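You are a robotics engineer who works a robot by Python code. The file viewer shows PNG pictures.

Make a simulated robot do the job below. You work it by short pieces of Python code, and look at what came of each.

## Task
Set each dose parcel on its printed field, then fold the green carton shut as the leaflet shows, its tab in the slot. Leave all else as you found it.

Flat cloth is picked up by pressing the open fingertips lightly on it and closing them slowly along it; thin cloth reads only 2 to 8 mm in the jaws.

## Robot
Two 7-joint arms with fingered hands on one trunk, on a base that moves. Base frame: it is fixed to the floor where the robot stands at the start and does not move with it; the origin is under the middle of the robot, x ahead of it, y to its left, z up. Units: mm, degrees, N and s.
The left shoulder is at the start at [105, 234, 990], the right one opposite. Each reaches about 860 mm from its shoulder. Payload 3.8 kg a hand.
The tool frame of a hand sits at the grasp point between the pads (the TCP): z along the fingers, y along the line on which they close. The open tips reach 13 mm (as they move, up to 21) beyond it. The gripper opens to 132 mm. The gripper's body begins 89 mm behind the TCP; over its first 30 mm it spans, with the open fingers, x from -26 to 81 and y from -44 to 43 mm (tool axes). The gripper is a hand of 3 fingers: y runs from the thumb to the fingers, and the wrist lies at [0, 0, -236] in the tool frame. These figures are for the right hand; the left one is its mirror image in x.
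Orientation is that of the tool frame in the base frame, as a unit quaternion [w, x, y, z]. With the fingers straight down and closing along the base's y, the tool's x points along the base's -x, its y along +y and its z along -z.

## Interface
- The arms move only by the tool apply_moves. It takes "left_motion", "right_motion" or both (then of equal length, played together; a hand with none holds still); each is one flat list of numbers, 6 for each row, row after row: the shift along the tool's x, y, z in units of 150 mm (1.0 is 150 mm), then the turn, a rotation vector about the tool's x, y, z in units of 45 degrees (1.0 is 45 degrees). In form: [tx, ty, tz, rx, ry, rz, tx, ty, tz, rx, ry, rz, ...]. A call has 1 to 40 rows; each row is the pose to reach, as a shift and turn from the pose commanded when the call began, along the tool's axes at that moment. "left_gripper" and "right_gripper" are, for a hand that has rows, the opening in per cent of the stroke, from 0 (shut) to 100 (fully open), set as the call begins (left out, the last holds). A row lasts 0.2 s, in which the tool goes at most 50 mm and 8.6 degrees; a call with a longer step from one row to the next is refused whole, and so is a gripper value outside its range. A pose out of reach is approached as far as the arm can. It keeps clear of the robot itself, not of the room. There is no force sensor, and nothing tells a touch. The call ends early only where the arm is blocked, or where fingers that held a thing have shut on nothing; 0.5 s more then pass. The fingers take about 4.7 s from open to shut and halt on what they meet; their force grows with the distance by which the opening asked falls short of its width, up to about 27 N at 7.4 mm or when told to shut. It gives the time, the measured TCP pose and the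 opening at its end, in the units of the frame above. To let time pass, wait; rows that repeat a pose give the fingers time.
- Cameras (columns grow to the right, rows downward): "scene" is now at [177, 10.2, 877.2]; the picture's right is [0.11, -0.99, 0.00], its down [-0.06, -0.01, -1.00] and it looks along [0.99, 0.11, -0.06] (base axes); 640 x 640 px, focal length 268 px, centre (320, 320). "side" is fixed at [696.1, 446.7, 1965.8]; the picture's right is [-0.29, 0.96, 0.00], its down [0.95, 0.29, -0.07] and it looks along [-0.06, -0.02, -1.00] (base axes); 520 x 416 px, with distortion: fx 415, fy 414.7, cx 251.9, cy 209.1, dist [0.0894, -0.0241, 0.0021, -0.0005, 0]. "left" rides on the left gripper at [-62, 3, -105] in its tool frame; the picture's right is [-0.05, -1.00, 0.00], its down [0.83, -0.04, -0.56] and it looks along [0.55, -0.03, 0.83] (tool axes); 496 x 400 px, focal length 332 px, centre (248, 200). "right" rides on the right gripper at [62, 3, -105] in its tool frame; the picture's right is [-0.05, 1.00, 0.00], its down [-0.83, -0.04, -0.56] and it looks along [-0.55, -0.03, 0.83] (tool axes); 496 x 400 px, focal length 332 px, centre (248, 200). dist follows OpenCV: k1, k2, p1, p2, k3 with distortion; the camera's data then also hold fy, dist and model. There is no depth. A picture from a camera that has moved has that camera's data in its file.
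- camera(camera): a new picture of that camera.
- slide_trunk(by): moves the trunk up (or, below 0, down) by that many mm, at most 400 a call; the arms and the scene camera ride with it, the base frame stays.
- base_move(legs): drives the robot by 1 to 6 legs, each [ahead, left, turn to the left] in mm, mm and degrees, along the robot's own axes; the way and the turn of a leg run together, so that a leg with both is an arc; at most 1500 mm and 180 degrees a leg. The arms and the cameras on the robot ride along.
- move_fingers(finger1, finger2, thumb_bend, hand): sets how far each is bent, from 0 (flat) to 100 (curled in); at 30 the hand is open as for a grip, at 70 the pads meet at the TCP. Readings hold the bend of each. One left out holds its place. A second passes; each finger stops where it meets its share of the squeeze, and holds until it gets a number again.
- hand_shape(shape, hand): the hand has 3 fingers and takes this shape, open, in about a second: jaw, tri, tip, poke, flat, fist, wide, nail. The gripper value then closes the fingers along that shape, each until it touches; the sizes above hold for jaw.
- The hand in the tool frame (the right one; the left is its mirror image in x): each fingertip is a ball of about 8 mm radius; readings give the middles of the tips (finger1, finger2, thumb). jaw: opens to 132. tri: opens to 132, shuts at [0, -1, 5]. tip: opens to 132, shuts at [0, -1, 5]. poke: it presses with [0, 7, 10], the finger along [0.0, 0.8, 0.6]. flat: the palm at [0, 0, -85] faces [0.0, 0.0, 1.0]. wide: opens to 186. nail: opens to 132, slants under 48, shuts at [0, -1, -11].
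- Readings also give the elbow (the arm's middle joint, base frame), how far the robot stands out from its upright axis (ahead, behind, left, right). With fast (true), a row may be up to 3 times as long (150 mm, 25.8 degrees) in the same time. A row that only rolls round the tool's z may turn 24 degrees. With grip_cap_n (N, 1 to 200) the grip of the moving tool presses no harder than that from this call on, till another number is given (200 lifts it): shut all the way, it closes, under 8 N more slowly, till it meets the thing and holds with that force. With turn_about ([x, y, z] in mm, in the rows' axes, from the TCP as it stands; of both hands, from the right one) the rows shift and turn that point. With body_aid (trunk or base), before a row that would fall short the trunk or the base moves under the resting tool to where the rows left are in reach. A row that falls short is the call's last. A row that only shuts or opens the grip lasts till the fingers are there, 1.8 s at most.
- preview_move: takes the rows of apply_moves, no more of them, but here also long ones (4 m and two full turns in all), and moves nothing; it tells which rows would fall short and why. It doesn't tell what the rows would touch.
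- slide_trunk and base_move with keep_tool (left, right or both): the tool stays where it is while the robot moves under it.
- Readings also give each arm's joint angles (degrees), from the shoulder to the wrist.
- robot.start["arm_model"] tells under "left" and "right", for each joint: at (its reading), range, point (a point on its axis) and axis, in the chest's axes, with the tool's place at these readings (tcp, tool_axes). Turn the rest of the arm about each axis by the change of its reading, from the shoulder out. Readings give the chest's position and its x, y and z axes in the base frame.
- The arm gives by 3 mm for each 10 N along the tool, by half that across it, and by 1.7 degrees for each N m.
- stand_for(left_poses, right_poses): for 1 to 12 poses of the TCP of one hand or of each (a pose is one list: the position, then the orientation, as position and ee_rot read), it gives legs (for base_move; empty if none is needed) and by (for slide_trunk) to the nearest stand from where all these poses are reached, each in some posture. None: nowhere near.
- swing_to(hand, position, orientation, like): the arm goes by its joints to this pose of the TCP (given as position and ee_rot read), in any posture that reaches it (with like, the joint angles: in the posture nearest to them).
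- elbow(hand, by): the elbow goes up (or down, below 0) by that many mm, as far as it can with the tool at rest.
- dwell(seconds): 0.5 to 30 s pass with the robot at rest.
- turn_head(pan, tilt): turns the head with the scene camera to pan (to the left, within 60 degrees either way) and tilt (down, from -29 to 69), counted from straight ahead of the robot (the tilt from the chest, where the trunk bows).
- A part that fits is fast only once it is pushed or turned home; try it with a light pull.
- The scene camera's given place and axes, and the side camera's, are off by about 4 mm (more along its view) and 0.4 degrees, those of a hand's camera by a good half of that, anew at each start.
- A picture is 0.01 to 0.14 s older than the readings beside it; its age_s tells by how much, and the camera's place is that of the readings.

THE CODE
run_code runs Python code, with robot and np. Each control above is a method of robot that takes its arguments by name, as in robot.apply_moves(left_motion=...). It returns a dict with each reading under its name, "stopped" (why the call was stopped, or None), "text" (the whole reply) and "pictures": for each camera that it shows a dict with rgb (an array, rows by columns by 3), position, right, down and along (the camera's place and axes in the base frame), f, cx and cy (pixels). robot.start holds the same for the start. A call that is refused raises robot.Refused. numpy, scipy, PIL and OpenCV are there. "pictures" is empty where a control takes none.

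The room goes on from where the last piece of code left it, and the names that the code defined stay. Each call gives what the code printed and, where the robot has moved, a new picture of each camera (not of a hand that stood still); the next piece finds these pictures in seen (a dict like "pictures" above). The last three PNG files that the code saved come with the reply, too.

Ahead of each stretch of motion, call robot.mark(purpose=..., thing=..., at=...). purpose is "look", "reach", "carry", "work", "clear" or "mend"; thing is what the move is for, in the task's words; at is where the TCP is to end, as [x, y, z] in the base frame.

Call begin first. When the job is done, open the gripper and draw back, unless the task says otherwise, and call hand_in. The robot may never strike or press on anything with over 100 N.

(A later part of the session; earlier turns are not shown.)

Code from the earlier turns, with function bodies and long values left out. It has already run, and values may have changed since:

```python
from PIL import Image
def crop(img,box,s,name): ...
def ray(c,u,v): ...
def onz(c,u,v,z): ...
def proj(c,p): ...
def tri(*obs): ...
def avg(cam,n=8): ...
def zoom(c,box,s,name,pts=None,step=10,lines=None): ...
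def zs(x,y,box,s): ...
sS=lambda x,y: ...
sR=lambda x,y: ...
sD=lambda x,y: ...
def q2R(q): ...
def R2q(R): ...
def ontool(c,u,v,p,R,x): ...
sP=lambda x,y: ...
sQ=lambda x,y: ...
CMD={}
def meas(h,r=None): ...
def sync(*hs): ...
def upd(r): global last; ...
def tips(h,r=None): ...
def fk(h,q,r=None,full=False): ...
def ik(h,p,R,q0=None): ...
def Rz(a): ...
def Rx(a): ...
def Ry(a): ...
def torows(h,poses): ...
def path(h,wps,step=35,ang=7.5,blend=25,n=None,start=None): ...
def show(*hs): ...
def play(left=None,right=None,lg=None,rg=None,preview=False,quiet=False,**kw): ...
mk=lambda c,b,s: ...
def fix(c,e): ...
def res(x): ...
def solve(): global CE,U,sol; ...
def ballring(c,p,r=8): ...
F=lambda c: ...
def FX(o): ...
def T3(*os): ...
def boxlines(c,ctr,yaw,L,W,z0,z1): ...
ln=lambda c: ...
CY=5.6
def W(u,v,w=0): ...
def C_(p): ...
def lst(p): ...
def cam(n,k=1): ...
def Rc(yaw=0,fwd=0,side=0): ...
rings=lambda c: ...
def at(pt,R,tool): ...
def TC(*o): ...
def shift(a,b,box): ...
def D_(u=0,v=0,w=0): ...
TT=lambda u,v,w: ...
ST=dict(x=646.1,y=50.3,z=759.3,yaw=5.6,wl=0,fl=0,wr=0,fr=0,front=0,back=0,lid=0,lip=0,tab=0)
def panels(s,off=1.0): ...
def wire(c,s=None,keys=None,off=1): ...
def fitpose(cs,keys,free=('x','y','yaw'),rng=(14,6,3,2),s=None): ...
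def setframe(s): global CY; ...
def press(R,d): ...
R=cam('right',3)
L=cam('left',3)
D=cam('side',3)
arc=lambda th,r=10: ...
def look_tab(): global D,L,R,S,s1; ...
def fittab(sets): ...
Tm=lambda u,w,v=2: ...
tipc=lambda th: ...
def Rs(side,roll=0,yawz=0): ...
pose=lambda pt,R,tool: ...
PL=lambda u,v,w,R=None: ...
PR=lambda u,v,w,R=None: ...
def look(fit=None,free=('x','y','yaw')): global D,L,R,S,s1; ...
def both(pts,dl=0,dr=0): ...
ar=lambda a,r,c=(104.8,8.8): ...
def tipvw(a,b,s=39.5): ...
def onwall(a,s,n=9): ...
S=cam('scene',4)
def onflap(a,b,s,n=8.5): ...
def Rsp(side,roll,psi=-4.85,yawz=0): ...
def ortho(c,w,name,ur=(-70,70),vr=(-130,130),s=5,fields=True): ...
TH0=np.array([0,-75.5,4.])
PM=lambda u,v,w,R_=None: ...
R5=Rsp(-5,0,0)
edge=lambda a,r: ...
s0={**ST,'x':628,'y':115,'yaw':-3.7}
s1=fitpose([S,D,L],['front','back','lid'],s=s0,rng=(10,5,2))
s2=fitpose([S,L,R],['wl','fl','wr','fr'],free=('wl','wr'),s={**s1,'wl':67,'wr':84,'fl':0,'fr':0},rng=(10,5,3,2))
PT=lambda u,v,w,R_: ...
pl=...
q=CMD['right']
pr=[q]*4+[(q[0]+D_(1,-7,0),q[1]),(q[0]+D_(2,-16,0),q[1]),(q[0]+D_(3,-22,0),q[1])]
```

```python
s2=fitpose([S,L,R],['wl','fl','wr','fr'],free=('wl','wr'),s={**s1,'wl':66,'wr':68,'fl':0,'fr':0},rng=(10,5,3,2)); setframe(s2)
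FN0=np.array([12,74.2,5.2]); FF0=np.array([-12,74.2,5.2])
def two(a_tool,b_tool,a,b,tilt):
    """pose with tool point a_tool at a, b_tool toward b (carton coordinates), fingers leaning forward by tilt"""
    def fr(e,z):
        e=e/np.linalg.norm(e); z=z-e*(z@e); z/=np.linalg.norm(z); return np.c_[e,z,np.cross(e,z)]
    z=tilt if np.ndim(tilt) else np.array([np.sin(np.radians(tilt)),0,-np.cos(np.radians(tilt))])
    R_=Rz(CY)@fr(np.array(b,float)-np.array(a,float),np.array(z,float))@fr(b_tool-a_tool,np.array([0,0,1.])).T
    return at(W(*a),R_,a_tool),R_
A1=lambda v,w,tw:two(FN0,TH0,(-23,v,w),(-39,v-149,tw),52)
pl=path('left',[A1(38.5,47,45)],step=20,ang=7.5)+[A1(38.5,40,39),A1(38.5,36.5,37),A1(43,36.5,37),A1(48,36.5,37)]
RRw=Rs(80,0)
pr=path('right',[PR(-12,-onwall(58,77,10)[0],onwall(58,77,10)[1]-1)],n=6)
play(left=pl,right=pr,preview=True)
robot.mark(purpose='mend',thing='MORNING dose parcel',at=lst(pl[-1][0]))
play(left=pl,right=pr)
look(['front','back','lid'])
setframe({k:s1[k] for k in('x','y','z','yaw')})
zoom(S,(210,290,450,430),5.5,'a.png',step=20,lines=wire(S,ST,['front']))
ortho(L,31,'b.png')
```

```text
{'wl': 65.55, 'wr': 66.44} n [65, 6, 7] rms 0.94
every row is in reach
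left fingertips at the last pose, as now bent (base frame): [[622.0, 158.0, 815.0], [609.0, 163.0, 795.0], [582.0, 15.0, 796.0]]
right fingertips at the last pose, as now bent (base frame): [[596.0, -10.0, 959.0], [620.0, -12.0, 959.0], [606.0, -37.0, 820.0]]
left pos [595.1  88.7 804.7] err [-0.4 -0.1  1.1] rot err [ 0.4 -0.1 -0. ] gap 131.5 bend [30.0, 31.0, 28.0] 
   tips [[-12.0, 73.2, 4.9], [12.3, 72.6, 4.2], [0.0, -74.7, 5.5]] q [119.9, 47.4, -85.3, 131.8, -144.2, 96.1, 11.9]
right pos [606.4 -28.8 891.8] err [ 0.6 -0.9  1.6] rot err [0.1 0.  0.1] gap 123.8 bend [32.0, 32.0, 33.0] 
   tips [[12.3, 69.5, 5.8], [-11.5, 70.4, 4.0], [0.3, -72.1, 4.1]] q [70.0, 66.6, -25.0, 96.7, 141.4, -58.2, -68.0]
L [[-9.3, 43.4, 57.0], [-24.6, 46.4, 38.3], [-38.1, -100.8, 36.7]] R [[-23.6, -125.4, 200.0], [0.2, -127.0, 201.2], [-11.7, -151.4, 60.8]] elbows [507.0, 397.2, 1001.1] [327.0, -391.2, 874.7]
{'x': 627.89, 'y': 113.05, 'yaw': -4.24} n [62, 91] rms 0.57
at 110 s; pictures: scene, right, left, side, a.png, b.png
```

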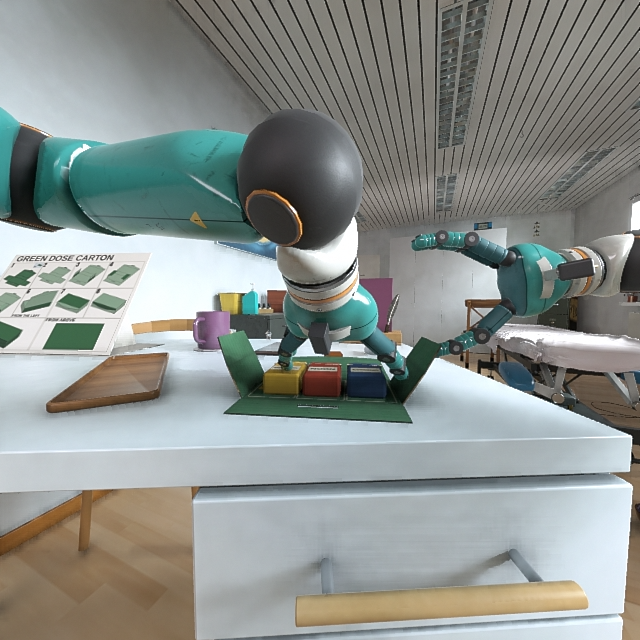

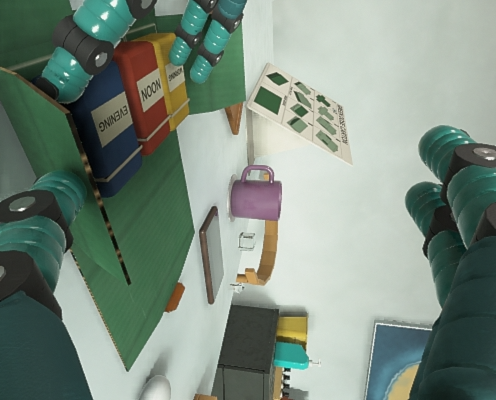

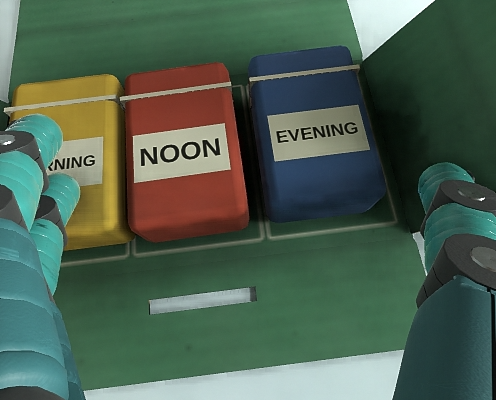

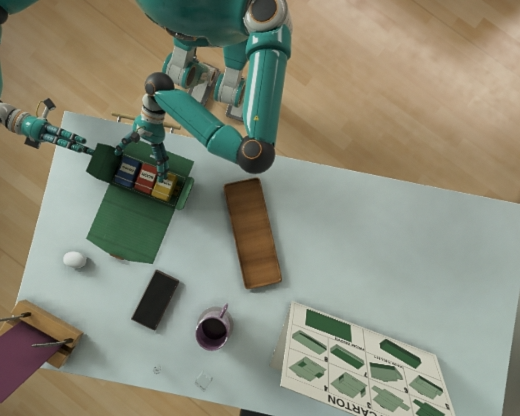

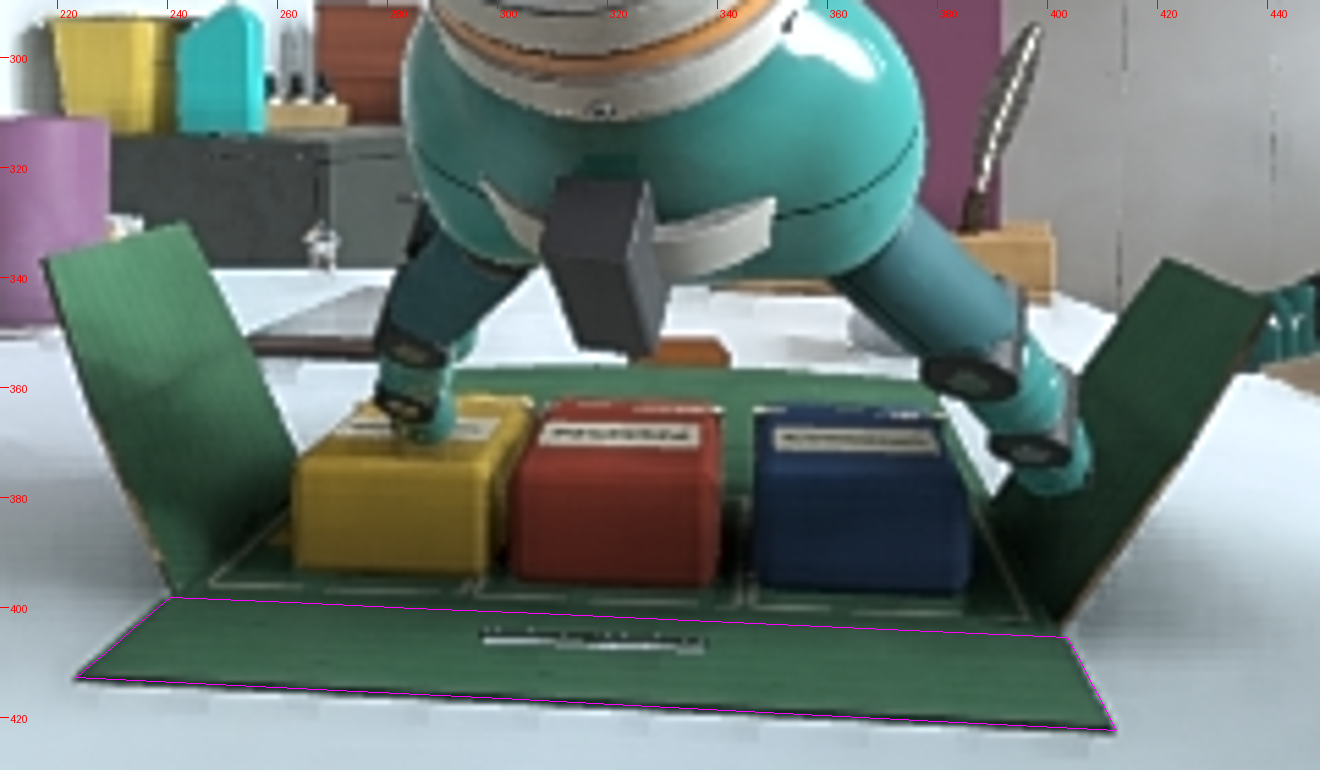

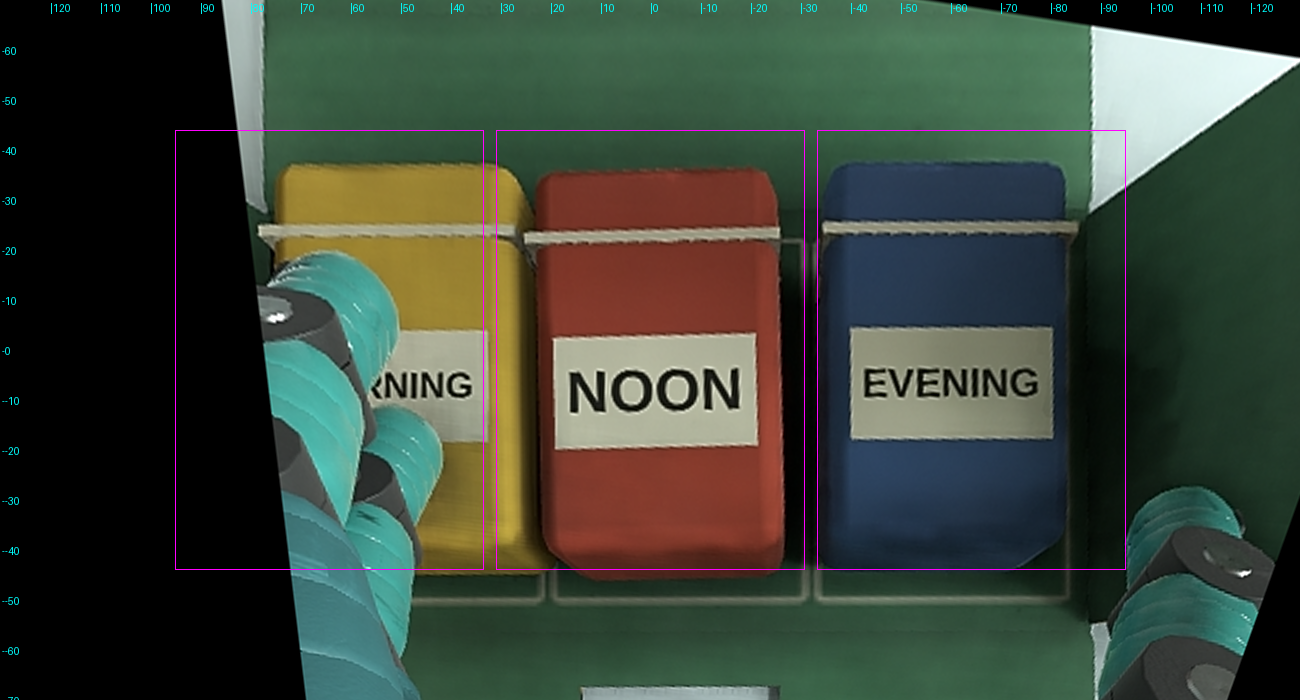

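```python
s2=fitpose([S,L,R,D],['wl','fl','wr','fr'],free=('wl','fl','wr','fr'),s={**ST,'wl':66,'wr':58,'fl':0,'fr':0},rng=(8,5,3,2))
zoom(S,(370,310,470,420),9,'a.png',lines=wire(S,s2,['front','wr','fr'],0)+rings(S))
zoom(R,(0,0,260,300),3.5,'b.png',lines=wire(R,s2,['wr','fr','fl'],0)+rings(R),step=20)
zoom(R,(150,10,230,100),10,'c.png')
```

```text
{'wl': 65.15, 'fl': 3.83, 'wr': 59.41, 'fr': -1.08} n [63, 9, 18, 75] rms 0.66
at 110 s; pictures: a.png, b.png, c.png
```

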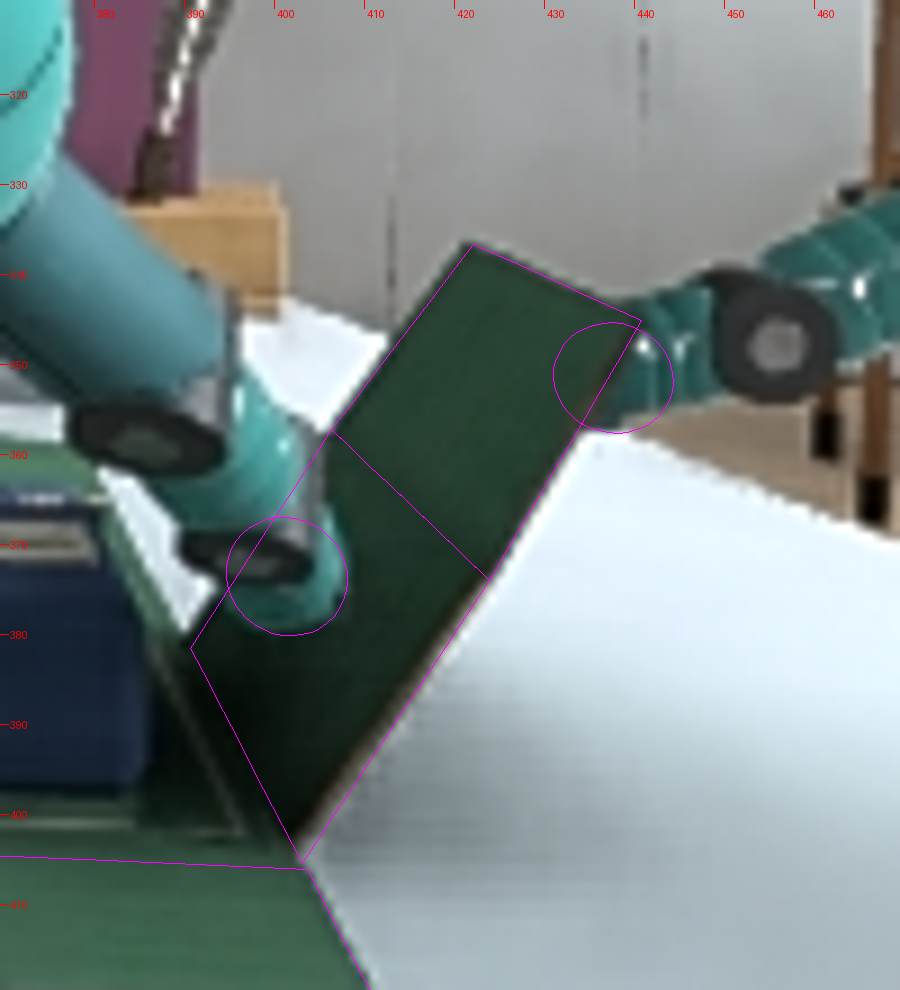

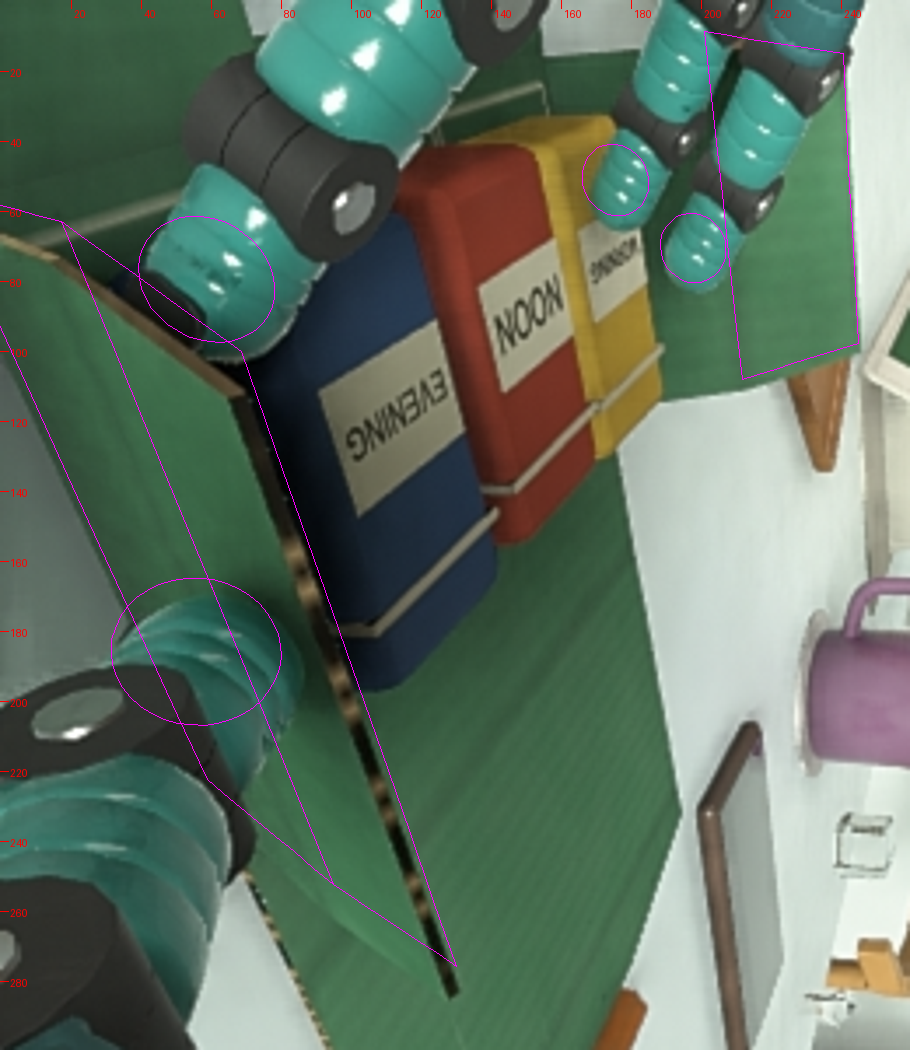

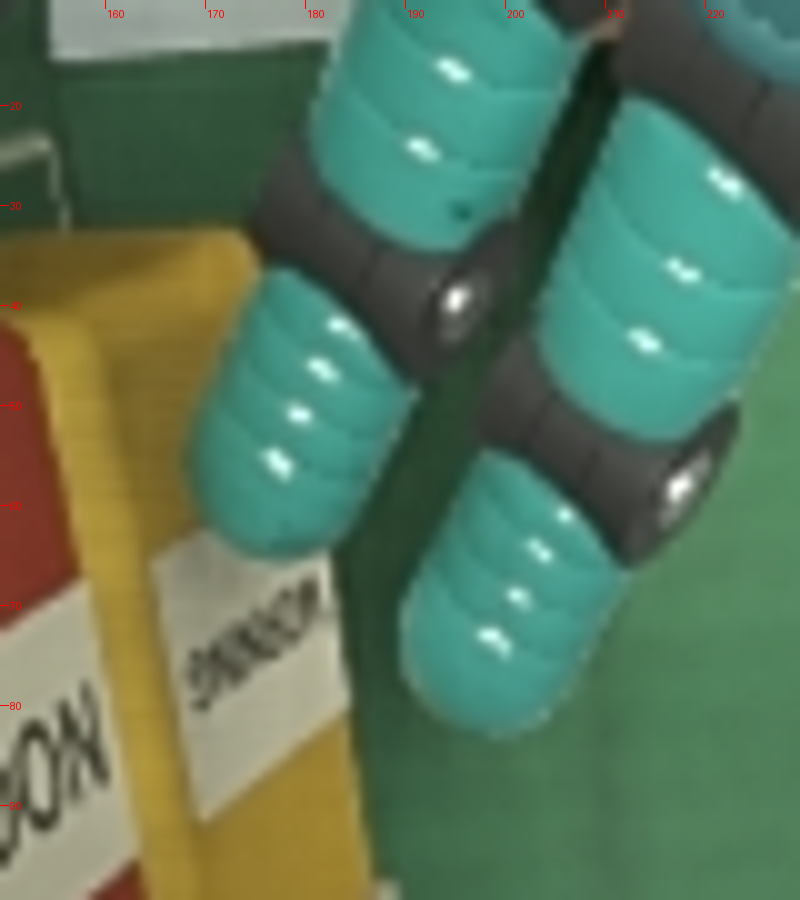

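```python
pl=[A1(45,40,39),A1(40,40,39),A1(40,35.5,37),A1(40.5,32.5,37),A1(45,32.5,37),A1(50,32.5,37)]
robot.mark(purpose='mend',thing='MORNING dose parcel',at=lst(pl[-1][0]))
play(left=pl)
look(['front','back','lid'])
setframe({k:s1[k] for k in('x','y','z','yaw')})
ortho(L,31,'b.png')
```

```text
left pos [594.4  90.1 805.7] err [-0.9 -1.   4.1] rot err [ 0.7 -0.5 -0. ] gap 132.1 bend [30.0, 30.0, 28.0] 
   tips [[-12.0, 73.2, 4.9], [12.7, 73.4, 6.3], [0.0, -74.7, 5.5]] q [119.2, 48.1, -84.8, 132.4, -144.9, 95.7, 12.4]
L [[-9.7, 44.9, 56.7], [-23.4, 48.3, 36.4], [-38.6, -99.6, 39.1]] R [[-23.5, -125.8, 200.1], [0.3, -127.4, 201.3], [-11.6, -151.8, 60.9]] elbows [511.7, 403.2, 997.4] [327.0, -391.2, 874.7]
{'x': 627.88, 'y': 113.48, 'yaw': -4.27} n [65, 90] rms 0.61
at 111 s; pictures: scene, side, b.png
```

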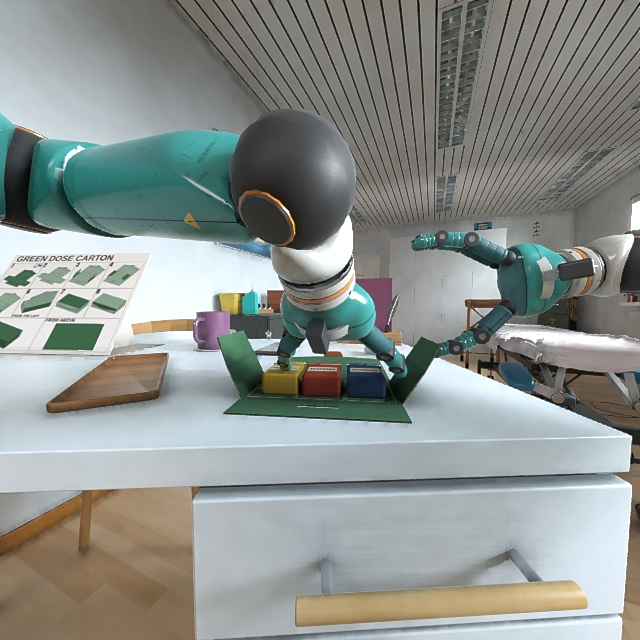

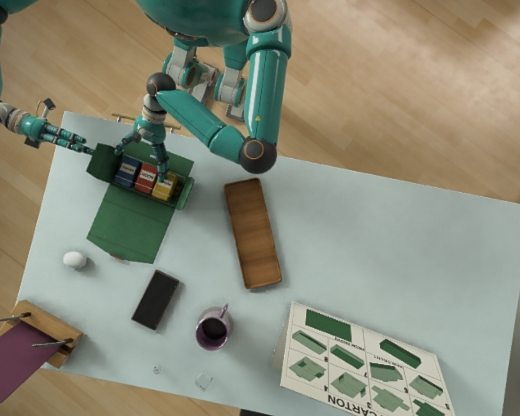

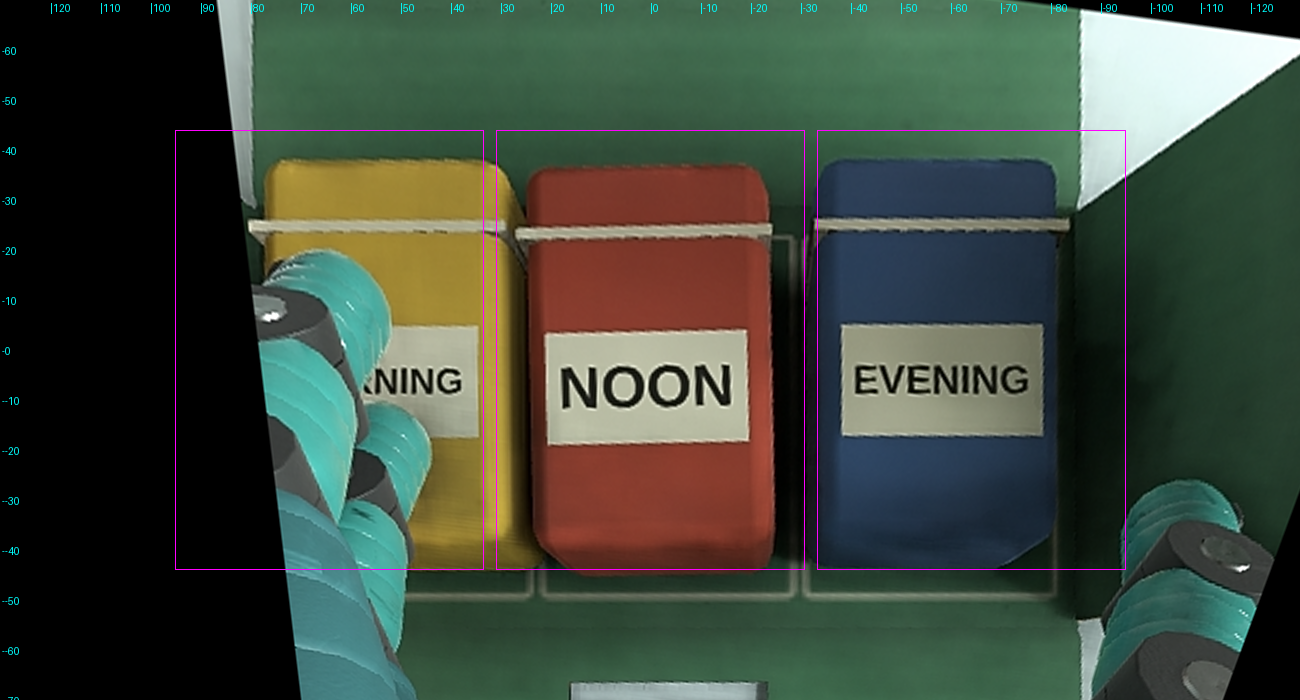

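```python
def PRf(a,b,s_=31,u=-12,n=10):
    v,w=onflap(a,b,s_,n); return PR(u,-v,w-1)
pl=[A1(47,31,35),A1(46,29.5,34)]
pr=[PRf(60,0),PRf(66,0),PRf(73,2),PRf(75,14),PRf(75,30),PRf(75,48)]
robot.mark(purpose='work',thing="green carton's right side flap",at=lst(pr[-1][0]))
play(left=pl,right=pr)
look(['front','back','lid'])
setframe({k:s1[k] for k in('x','y','z','yaw')})
zoom(S,(330,300,470,430),8,'a.png',lines=wire(S,{**ST,'wr':75,'fr':48},['front','wr','fr'],0))
```

```text
left pos [594.8  87.9 804.7] err [-0.2  0.3  6.1] rot err [ 1.1 -0.7 -0.1] gap 131.0 bend [30.0, 29.0, 31.0] 
   tips [[-12.0, 73.2, 4.9], [11.7, 75.6, 5.2], [0.2, -71.7, 6.1]] q [119.2, 47.5, -85.1, 132.0, -145.3, 96.0, 12.2]
right pos [609.5  17.1 908.1] err [ 0.7 -1.4  2.5] rot err [-0.4 -0.   0. ] gap 124.2 bend [32.0, 32.0, 32.0] 
   tips [[12.3, 69.5, 5.8], [-11.5, 70.4, 4.0], [0.3, -73.9, 2.9]] q [76.2, 64.2, -29.8, 99.2, 137.4, -52.8, -62.1]
L [[-9.1, 42.2, 56.3], [-22.6, 47.8, 37.5], [-37.2, -99.2, 37.2]] R [[-23.5, -79.3, 216.1], [0.3, -80.8, 217.3], [-11.4, -107.9, 75.6]] elbows [508.7, 399.1, 996.7] [348.2, -375.9, 880.1]
{'x': 628.25, 'y': 113.29, 'yaw': -4.06} n [62, 90] rms 0.58
at 114 s; pictures: scene, right, side, a.png
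```

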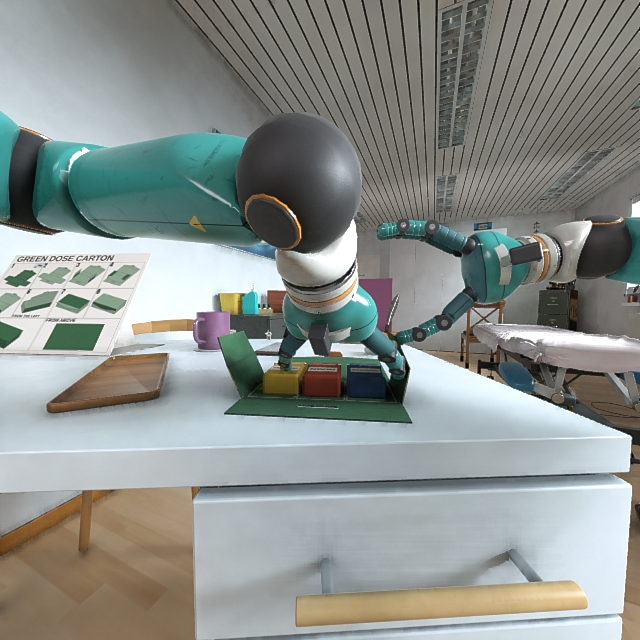

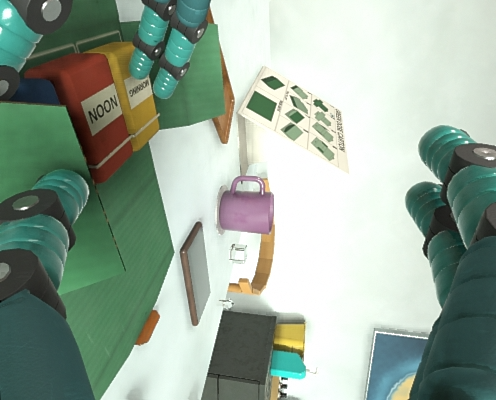

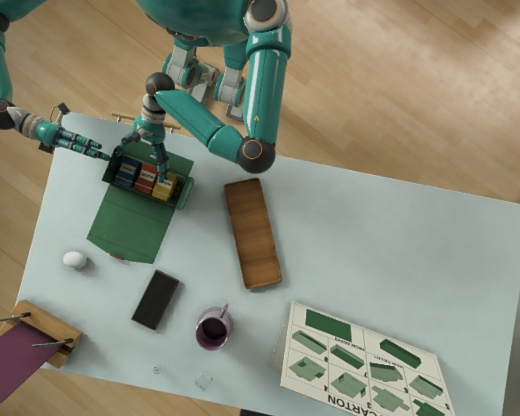

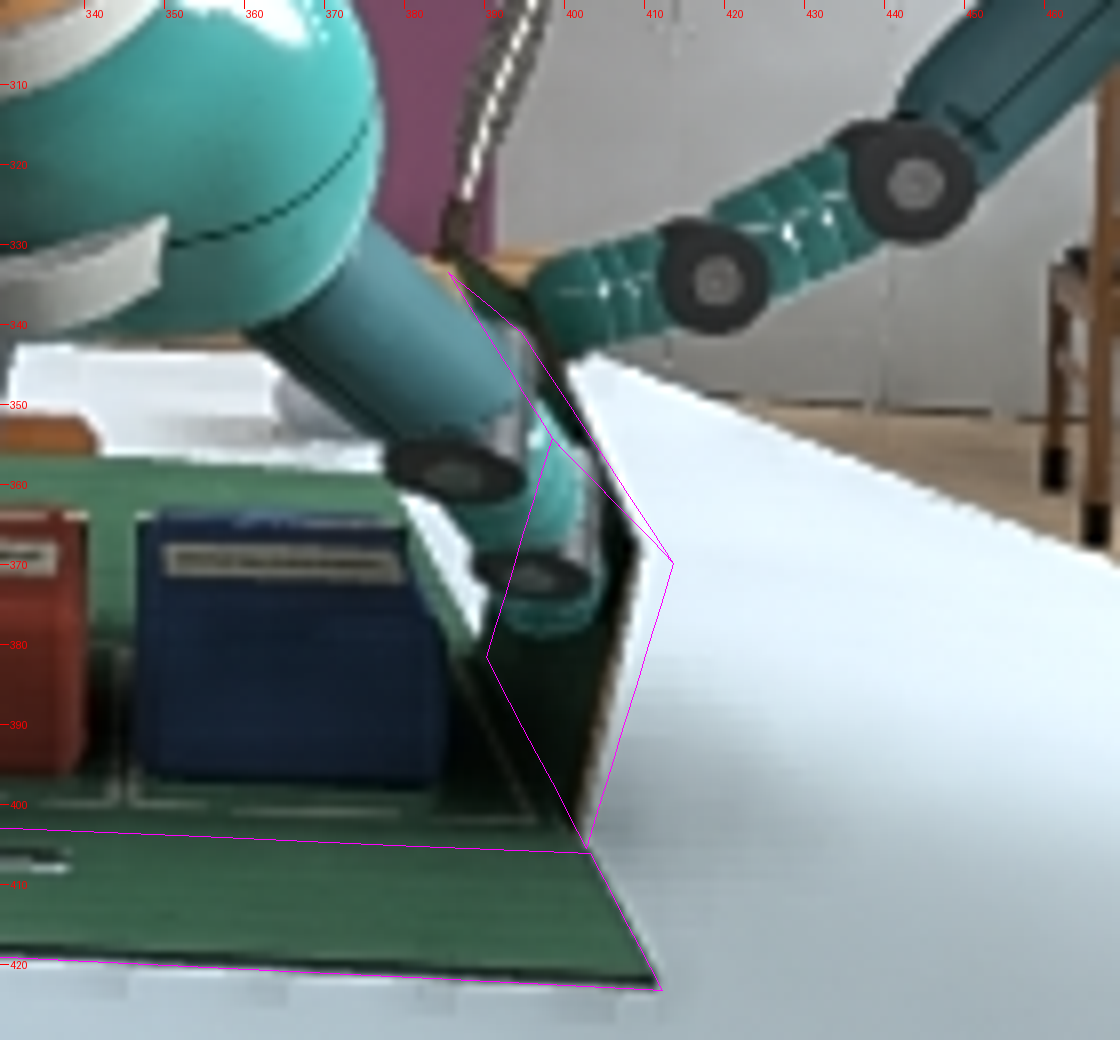

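```python
pl=[A1(44.5,29.5,33),A1(43,29.5,30),A1(43,29.5,26),A1(43,29.5,22.5),A1(43,29.5,21),A1(43,29.5,21)]
pr=[PRf(78,56),PRf(76,72),PRf(73,88),PRf(70,102),PRf(68,112),PRf(68,118)]
robot.mark(purpose='work',thing="green carton's right side flap",at=lst(pr[-1][0]))
play(left=pl,right=pr)
look(['front','back','lid'])
setframe({k:s1[k] for k in('x','y','z','yaw')})
zoom(S,(330,300,470,430),8,'a.png',lines=wire(S,{**ST,'wr':68,'fr':114},['front','wr','fr'],0))
zoom(L,(240,0,496,300),3.5,'b.png',lines=wire(L,{**ST,'wr':68,'fr':114},['front','wr','fr'],0),step=20)
```

```text
left pos [593.9  85.6 797.5] err [-1.3  1.9  5.4] rot err [ 1.2 -0.6  0.1] gap 132.0 bend [30.0, 28.0, 29.0] 
   tips [[-12.0, 73.2, 4.9], [12.4, 76.0, 4.6], [0.1, -75.1, 3.9]] q [120.2, 43.9, -86.7, 129.4, -144.0, 99.3, 10.3]
right pos [610.5  36.6 881.1] err [-0.3  0.3  2. ] rot err [-0.1 -0.1 -0.1] gap 124.7 bend [32.0, 32.0, 32.0] 
   tips [[12.3, 69.5, 5.8], [-11.5, 70.4, 4.0], [-0.1, -72.2, 4.5]] q [74.9, 60.5, -31.3, 98.8, 134.6, -50.8, -63.5]
L [[-10.6, 39.0, 55.2], [-24.9, 46.7, 36.9], [-40.3, -103.6, 24.7]] R [[-24.7, -59.8, 189.2], [-0.9, -61.6, 190.4], [-12.0, -85.9, 49.9]] elbows [511.1, 380.4, 998.7] [352.9, -363.3, 858.7]
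{'x': 627.89, 'y': 112.98, 'yaw': -4.16} n [61, 91] rms 0.55
at 116 s; pictures: scene, right, left, side, a.png, b.png
```

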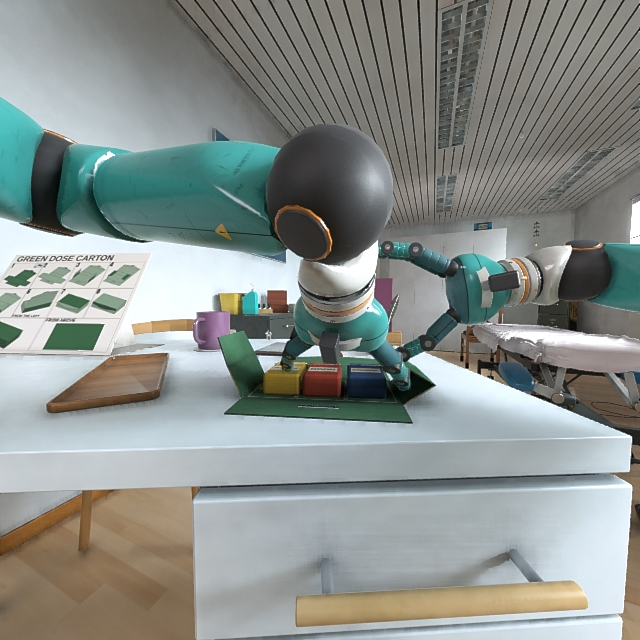

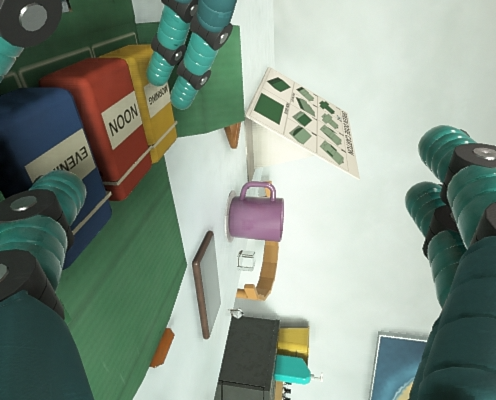

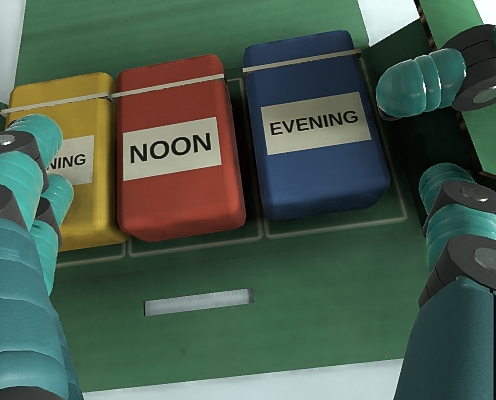

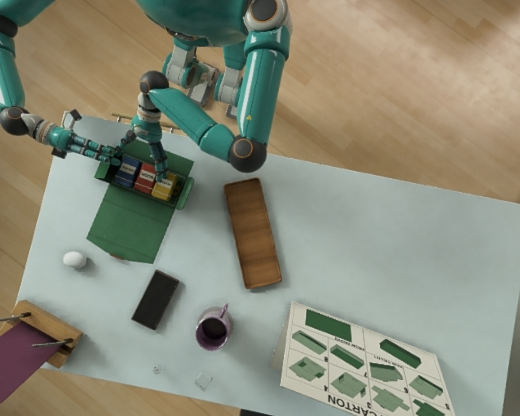

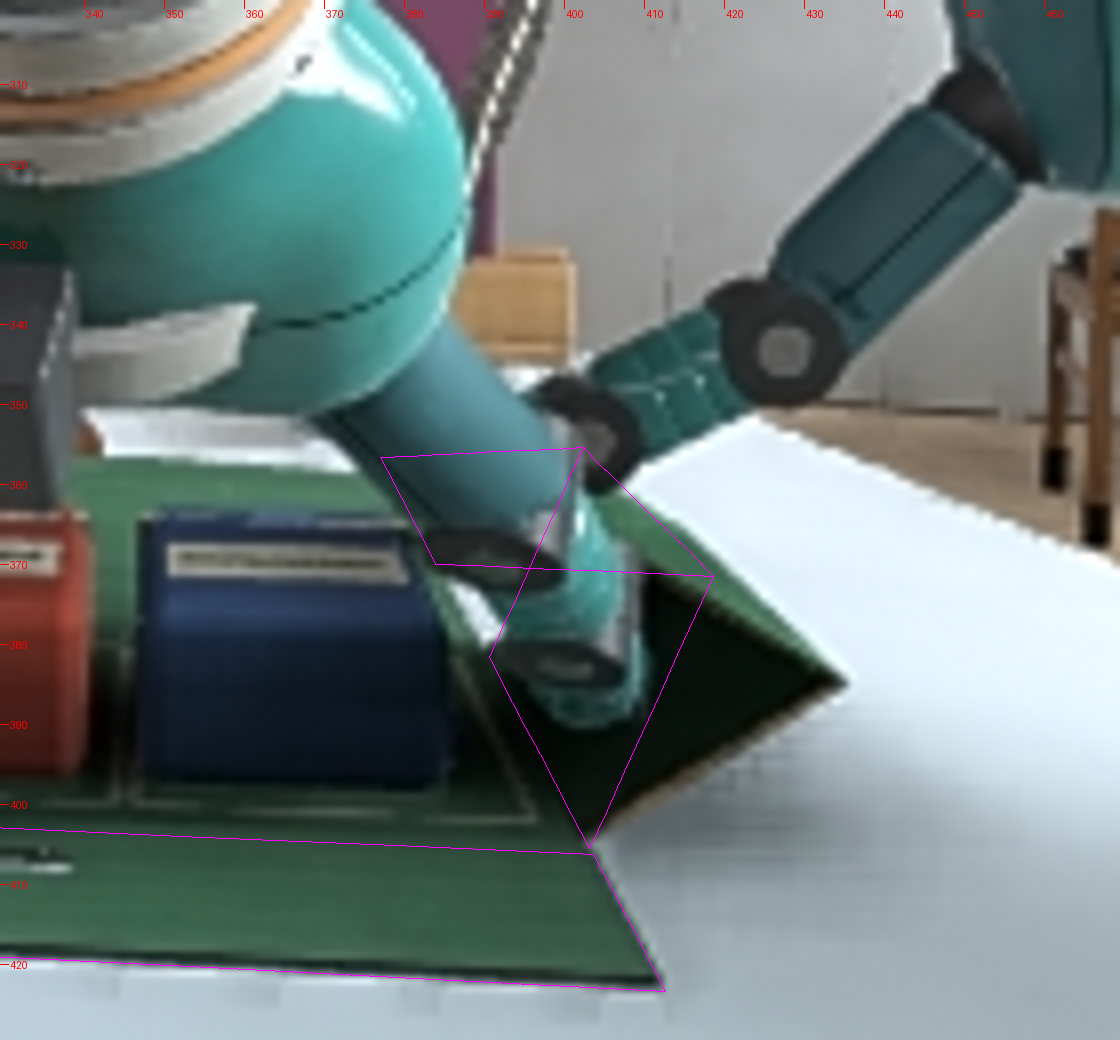

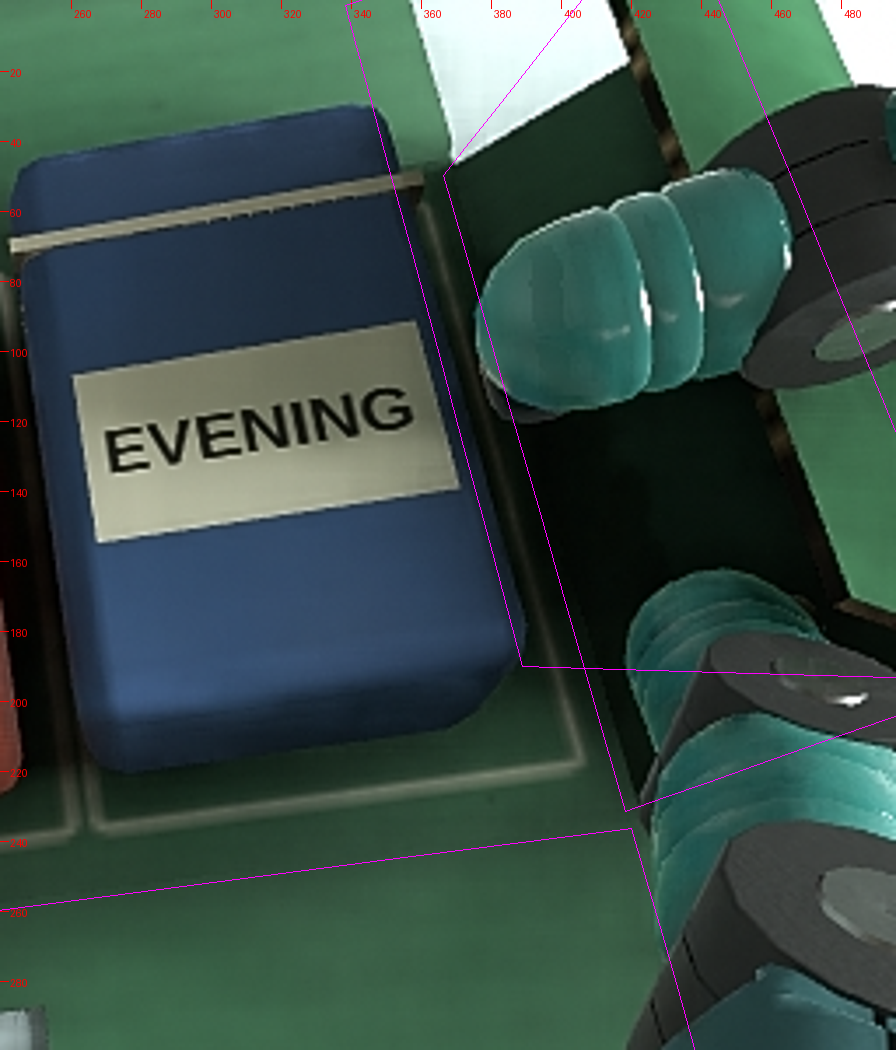

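```python
s2=fitpose([S,L],['wr','fr'],free=('wr','fr'),s={**ST,'wr':33,'fr':113},rng=(6,4,2))
pr=path('right',[PR(-12,-100,85),PR(-12,-135,100)],step=20,blend=10)
robot.mark(purpose='clear',thing="green carton's right side flap",at=lst(pr[-1][0]))
play(right=pr)
look(['front','back','lid'])
zoom(S,(330,300,470,430),8,'a.png',lines=wire(S,{**ST,'wr':55,'fr':60},['front','wr','fr'],0))
```

```text
{'wr': 37.24, 'fr': 101.42} n [34, 5] rms 0.44
right pos [606.1 -12.3 932.2] err [-0.7  0.1  2. ] rot err [-0.1 -0.1 -0.1] gap 123.8 bend [32.0, 32.0, 33.0] 
   tips [[12.3, 69.5, 5.8], [-11.5, 70.4, 4.0], [0.0, -70.9, 3.9]] q [75.3, 67.2, -25.8, 98.3, 140.5, -56.6, -61.9]
L [[-10.6, 39.9, 55.9], [-24.5, 45.8, 37.9], [-39.2, -102.8, 25.1]] R [[-25.1, -108.6, 240.3], [-1.3, -110.3, 241.5], [-12.5, -135.1, 102.4]] elbows [513.8, 375.1, 1002.2] [339.5, -389.4, 890.3]
{'x': 627.89, 'y': 112.84, 'yaw': -4.17} n [61, 92] rms 0.54
at 118 s; pictures: scene, right, side, a.png
```

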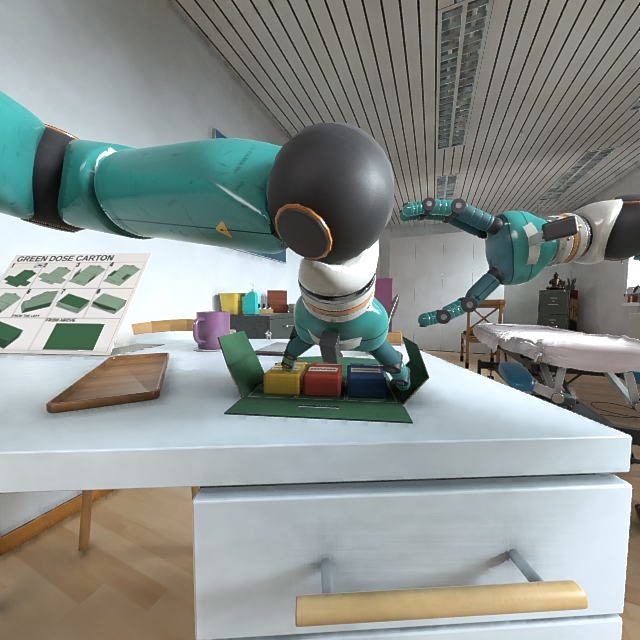

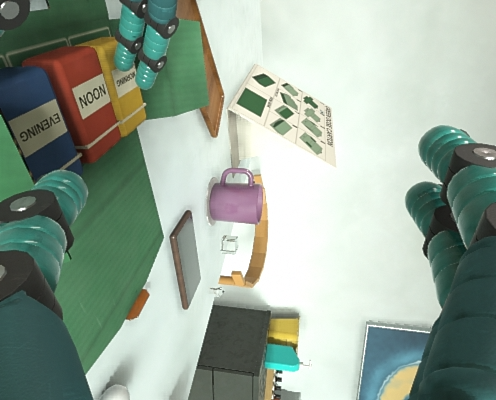

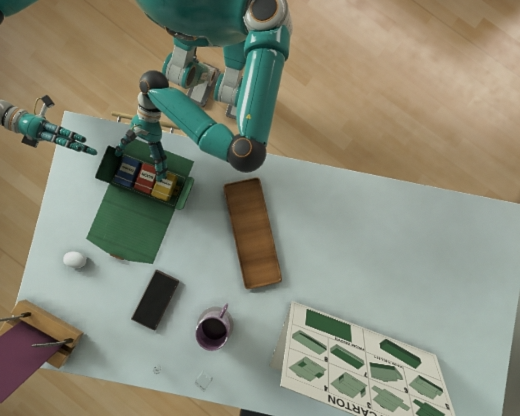

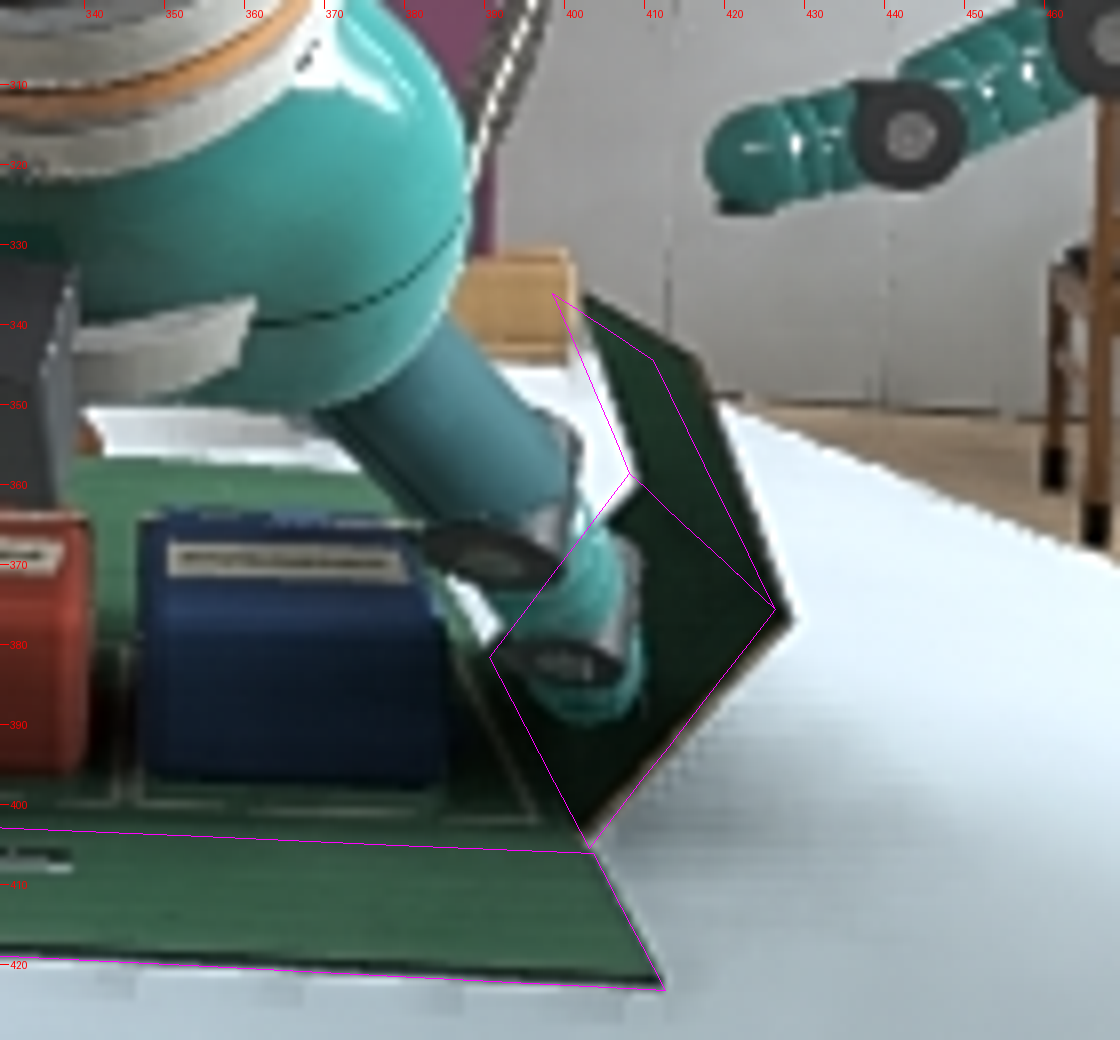

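```python
S=cam('scene',3);R=cam('right',3);L=cam('left',3);D=cam('side',3)
zoom(S,(200,250,480,460),4,'a.png',step=20)
im=Image.new('RGB',(992*2,800)); im.paste(Image.fromarray(L['rgb']).resize((992,800),Image.BICUBIC),(0,0)); im.paste(Image.fromarray(R['rgb']).resize((992,800),Image.BICUBIC),(992,0)); im.save('b.png')
zoom(D,(60,80,300,280),4,'c.png',step=20)
```

```text
at 118 s; pictures: a.png, b.png, c.png
```

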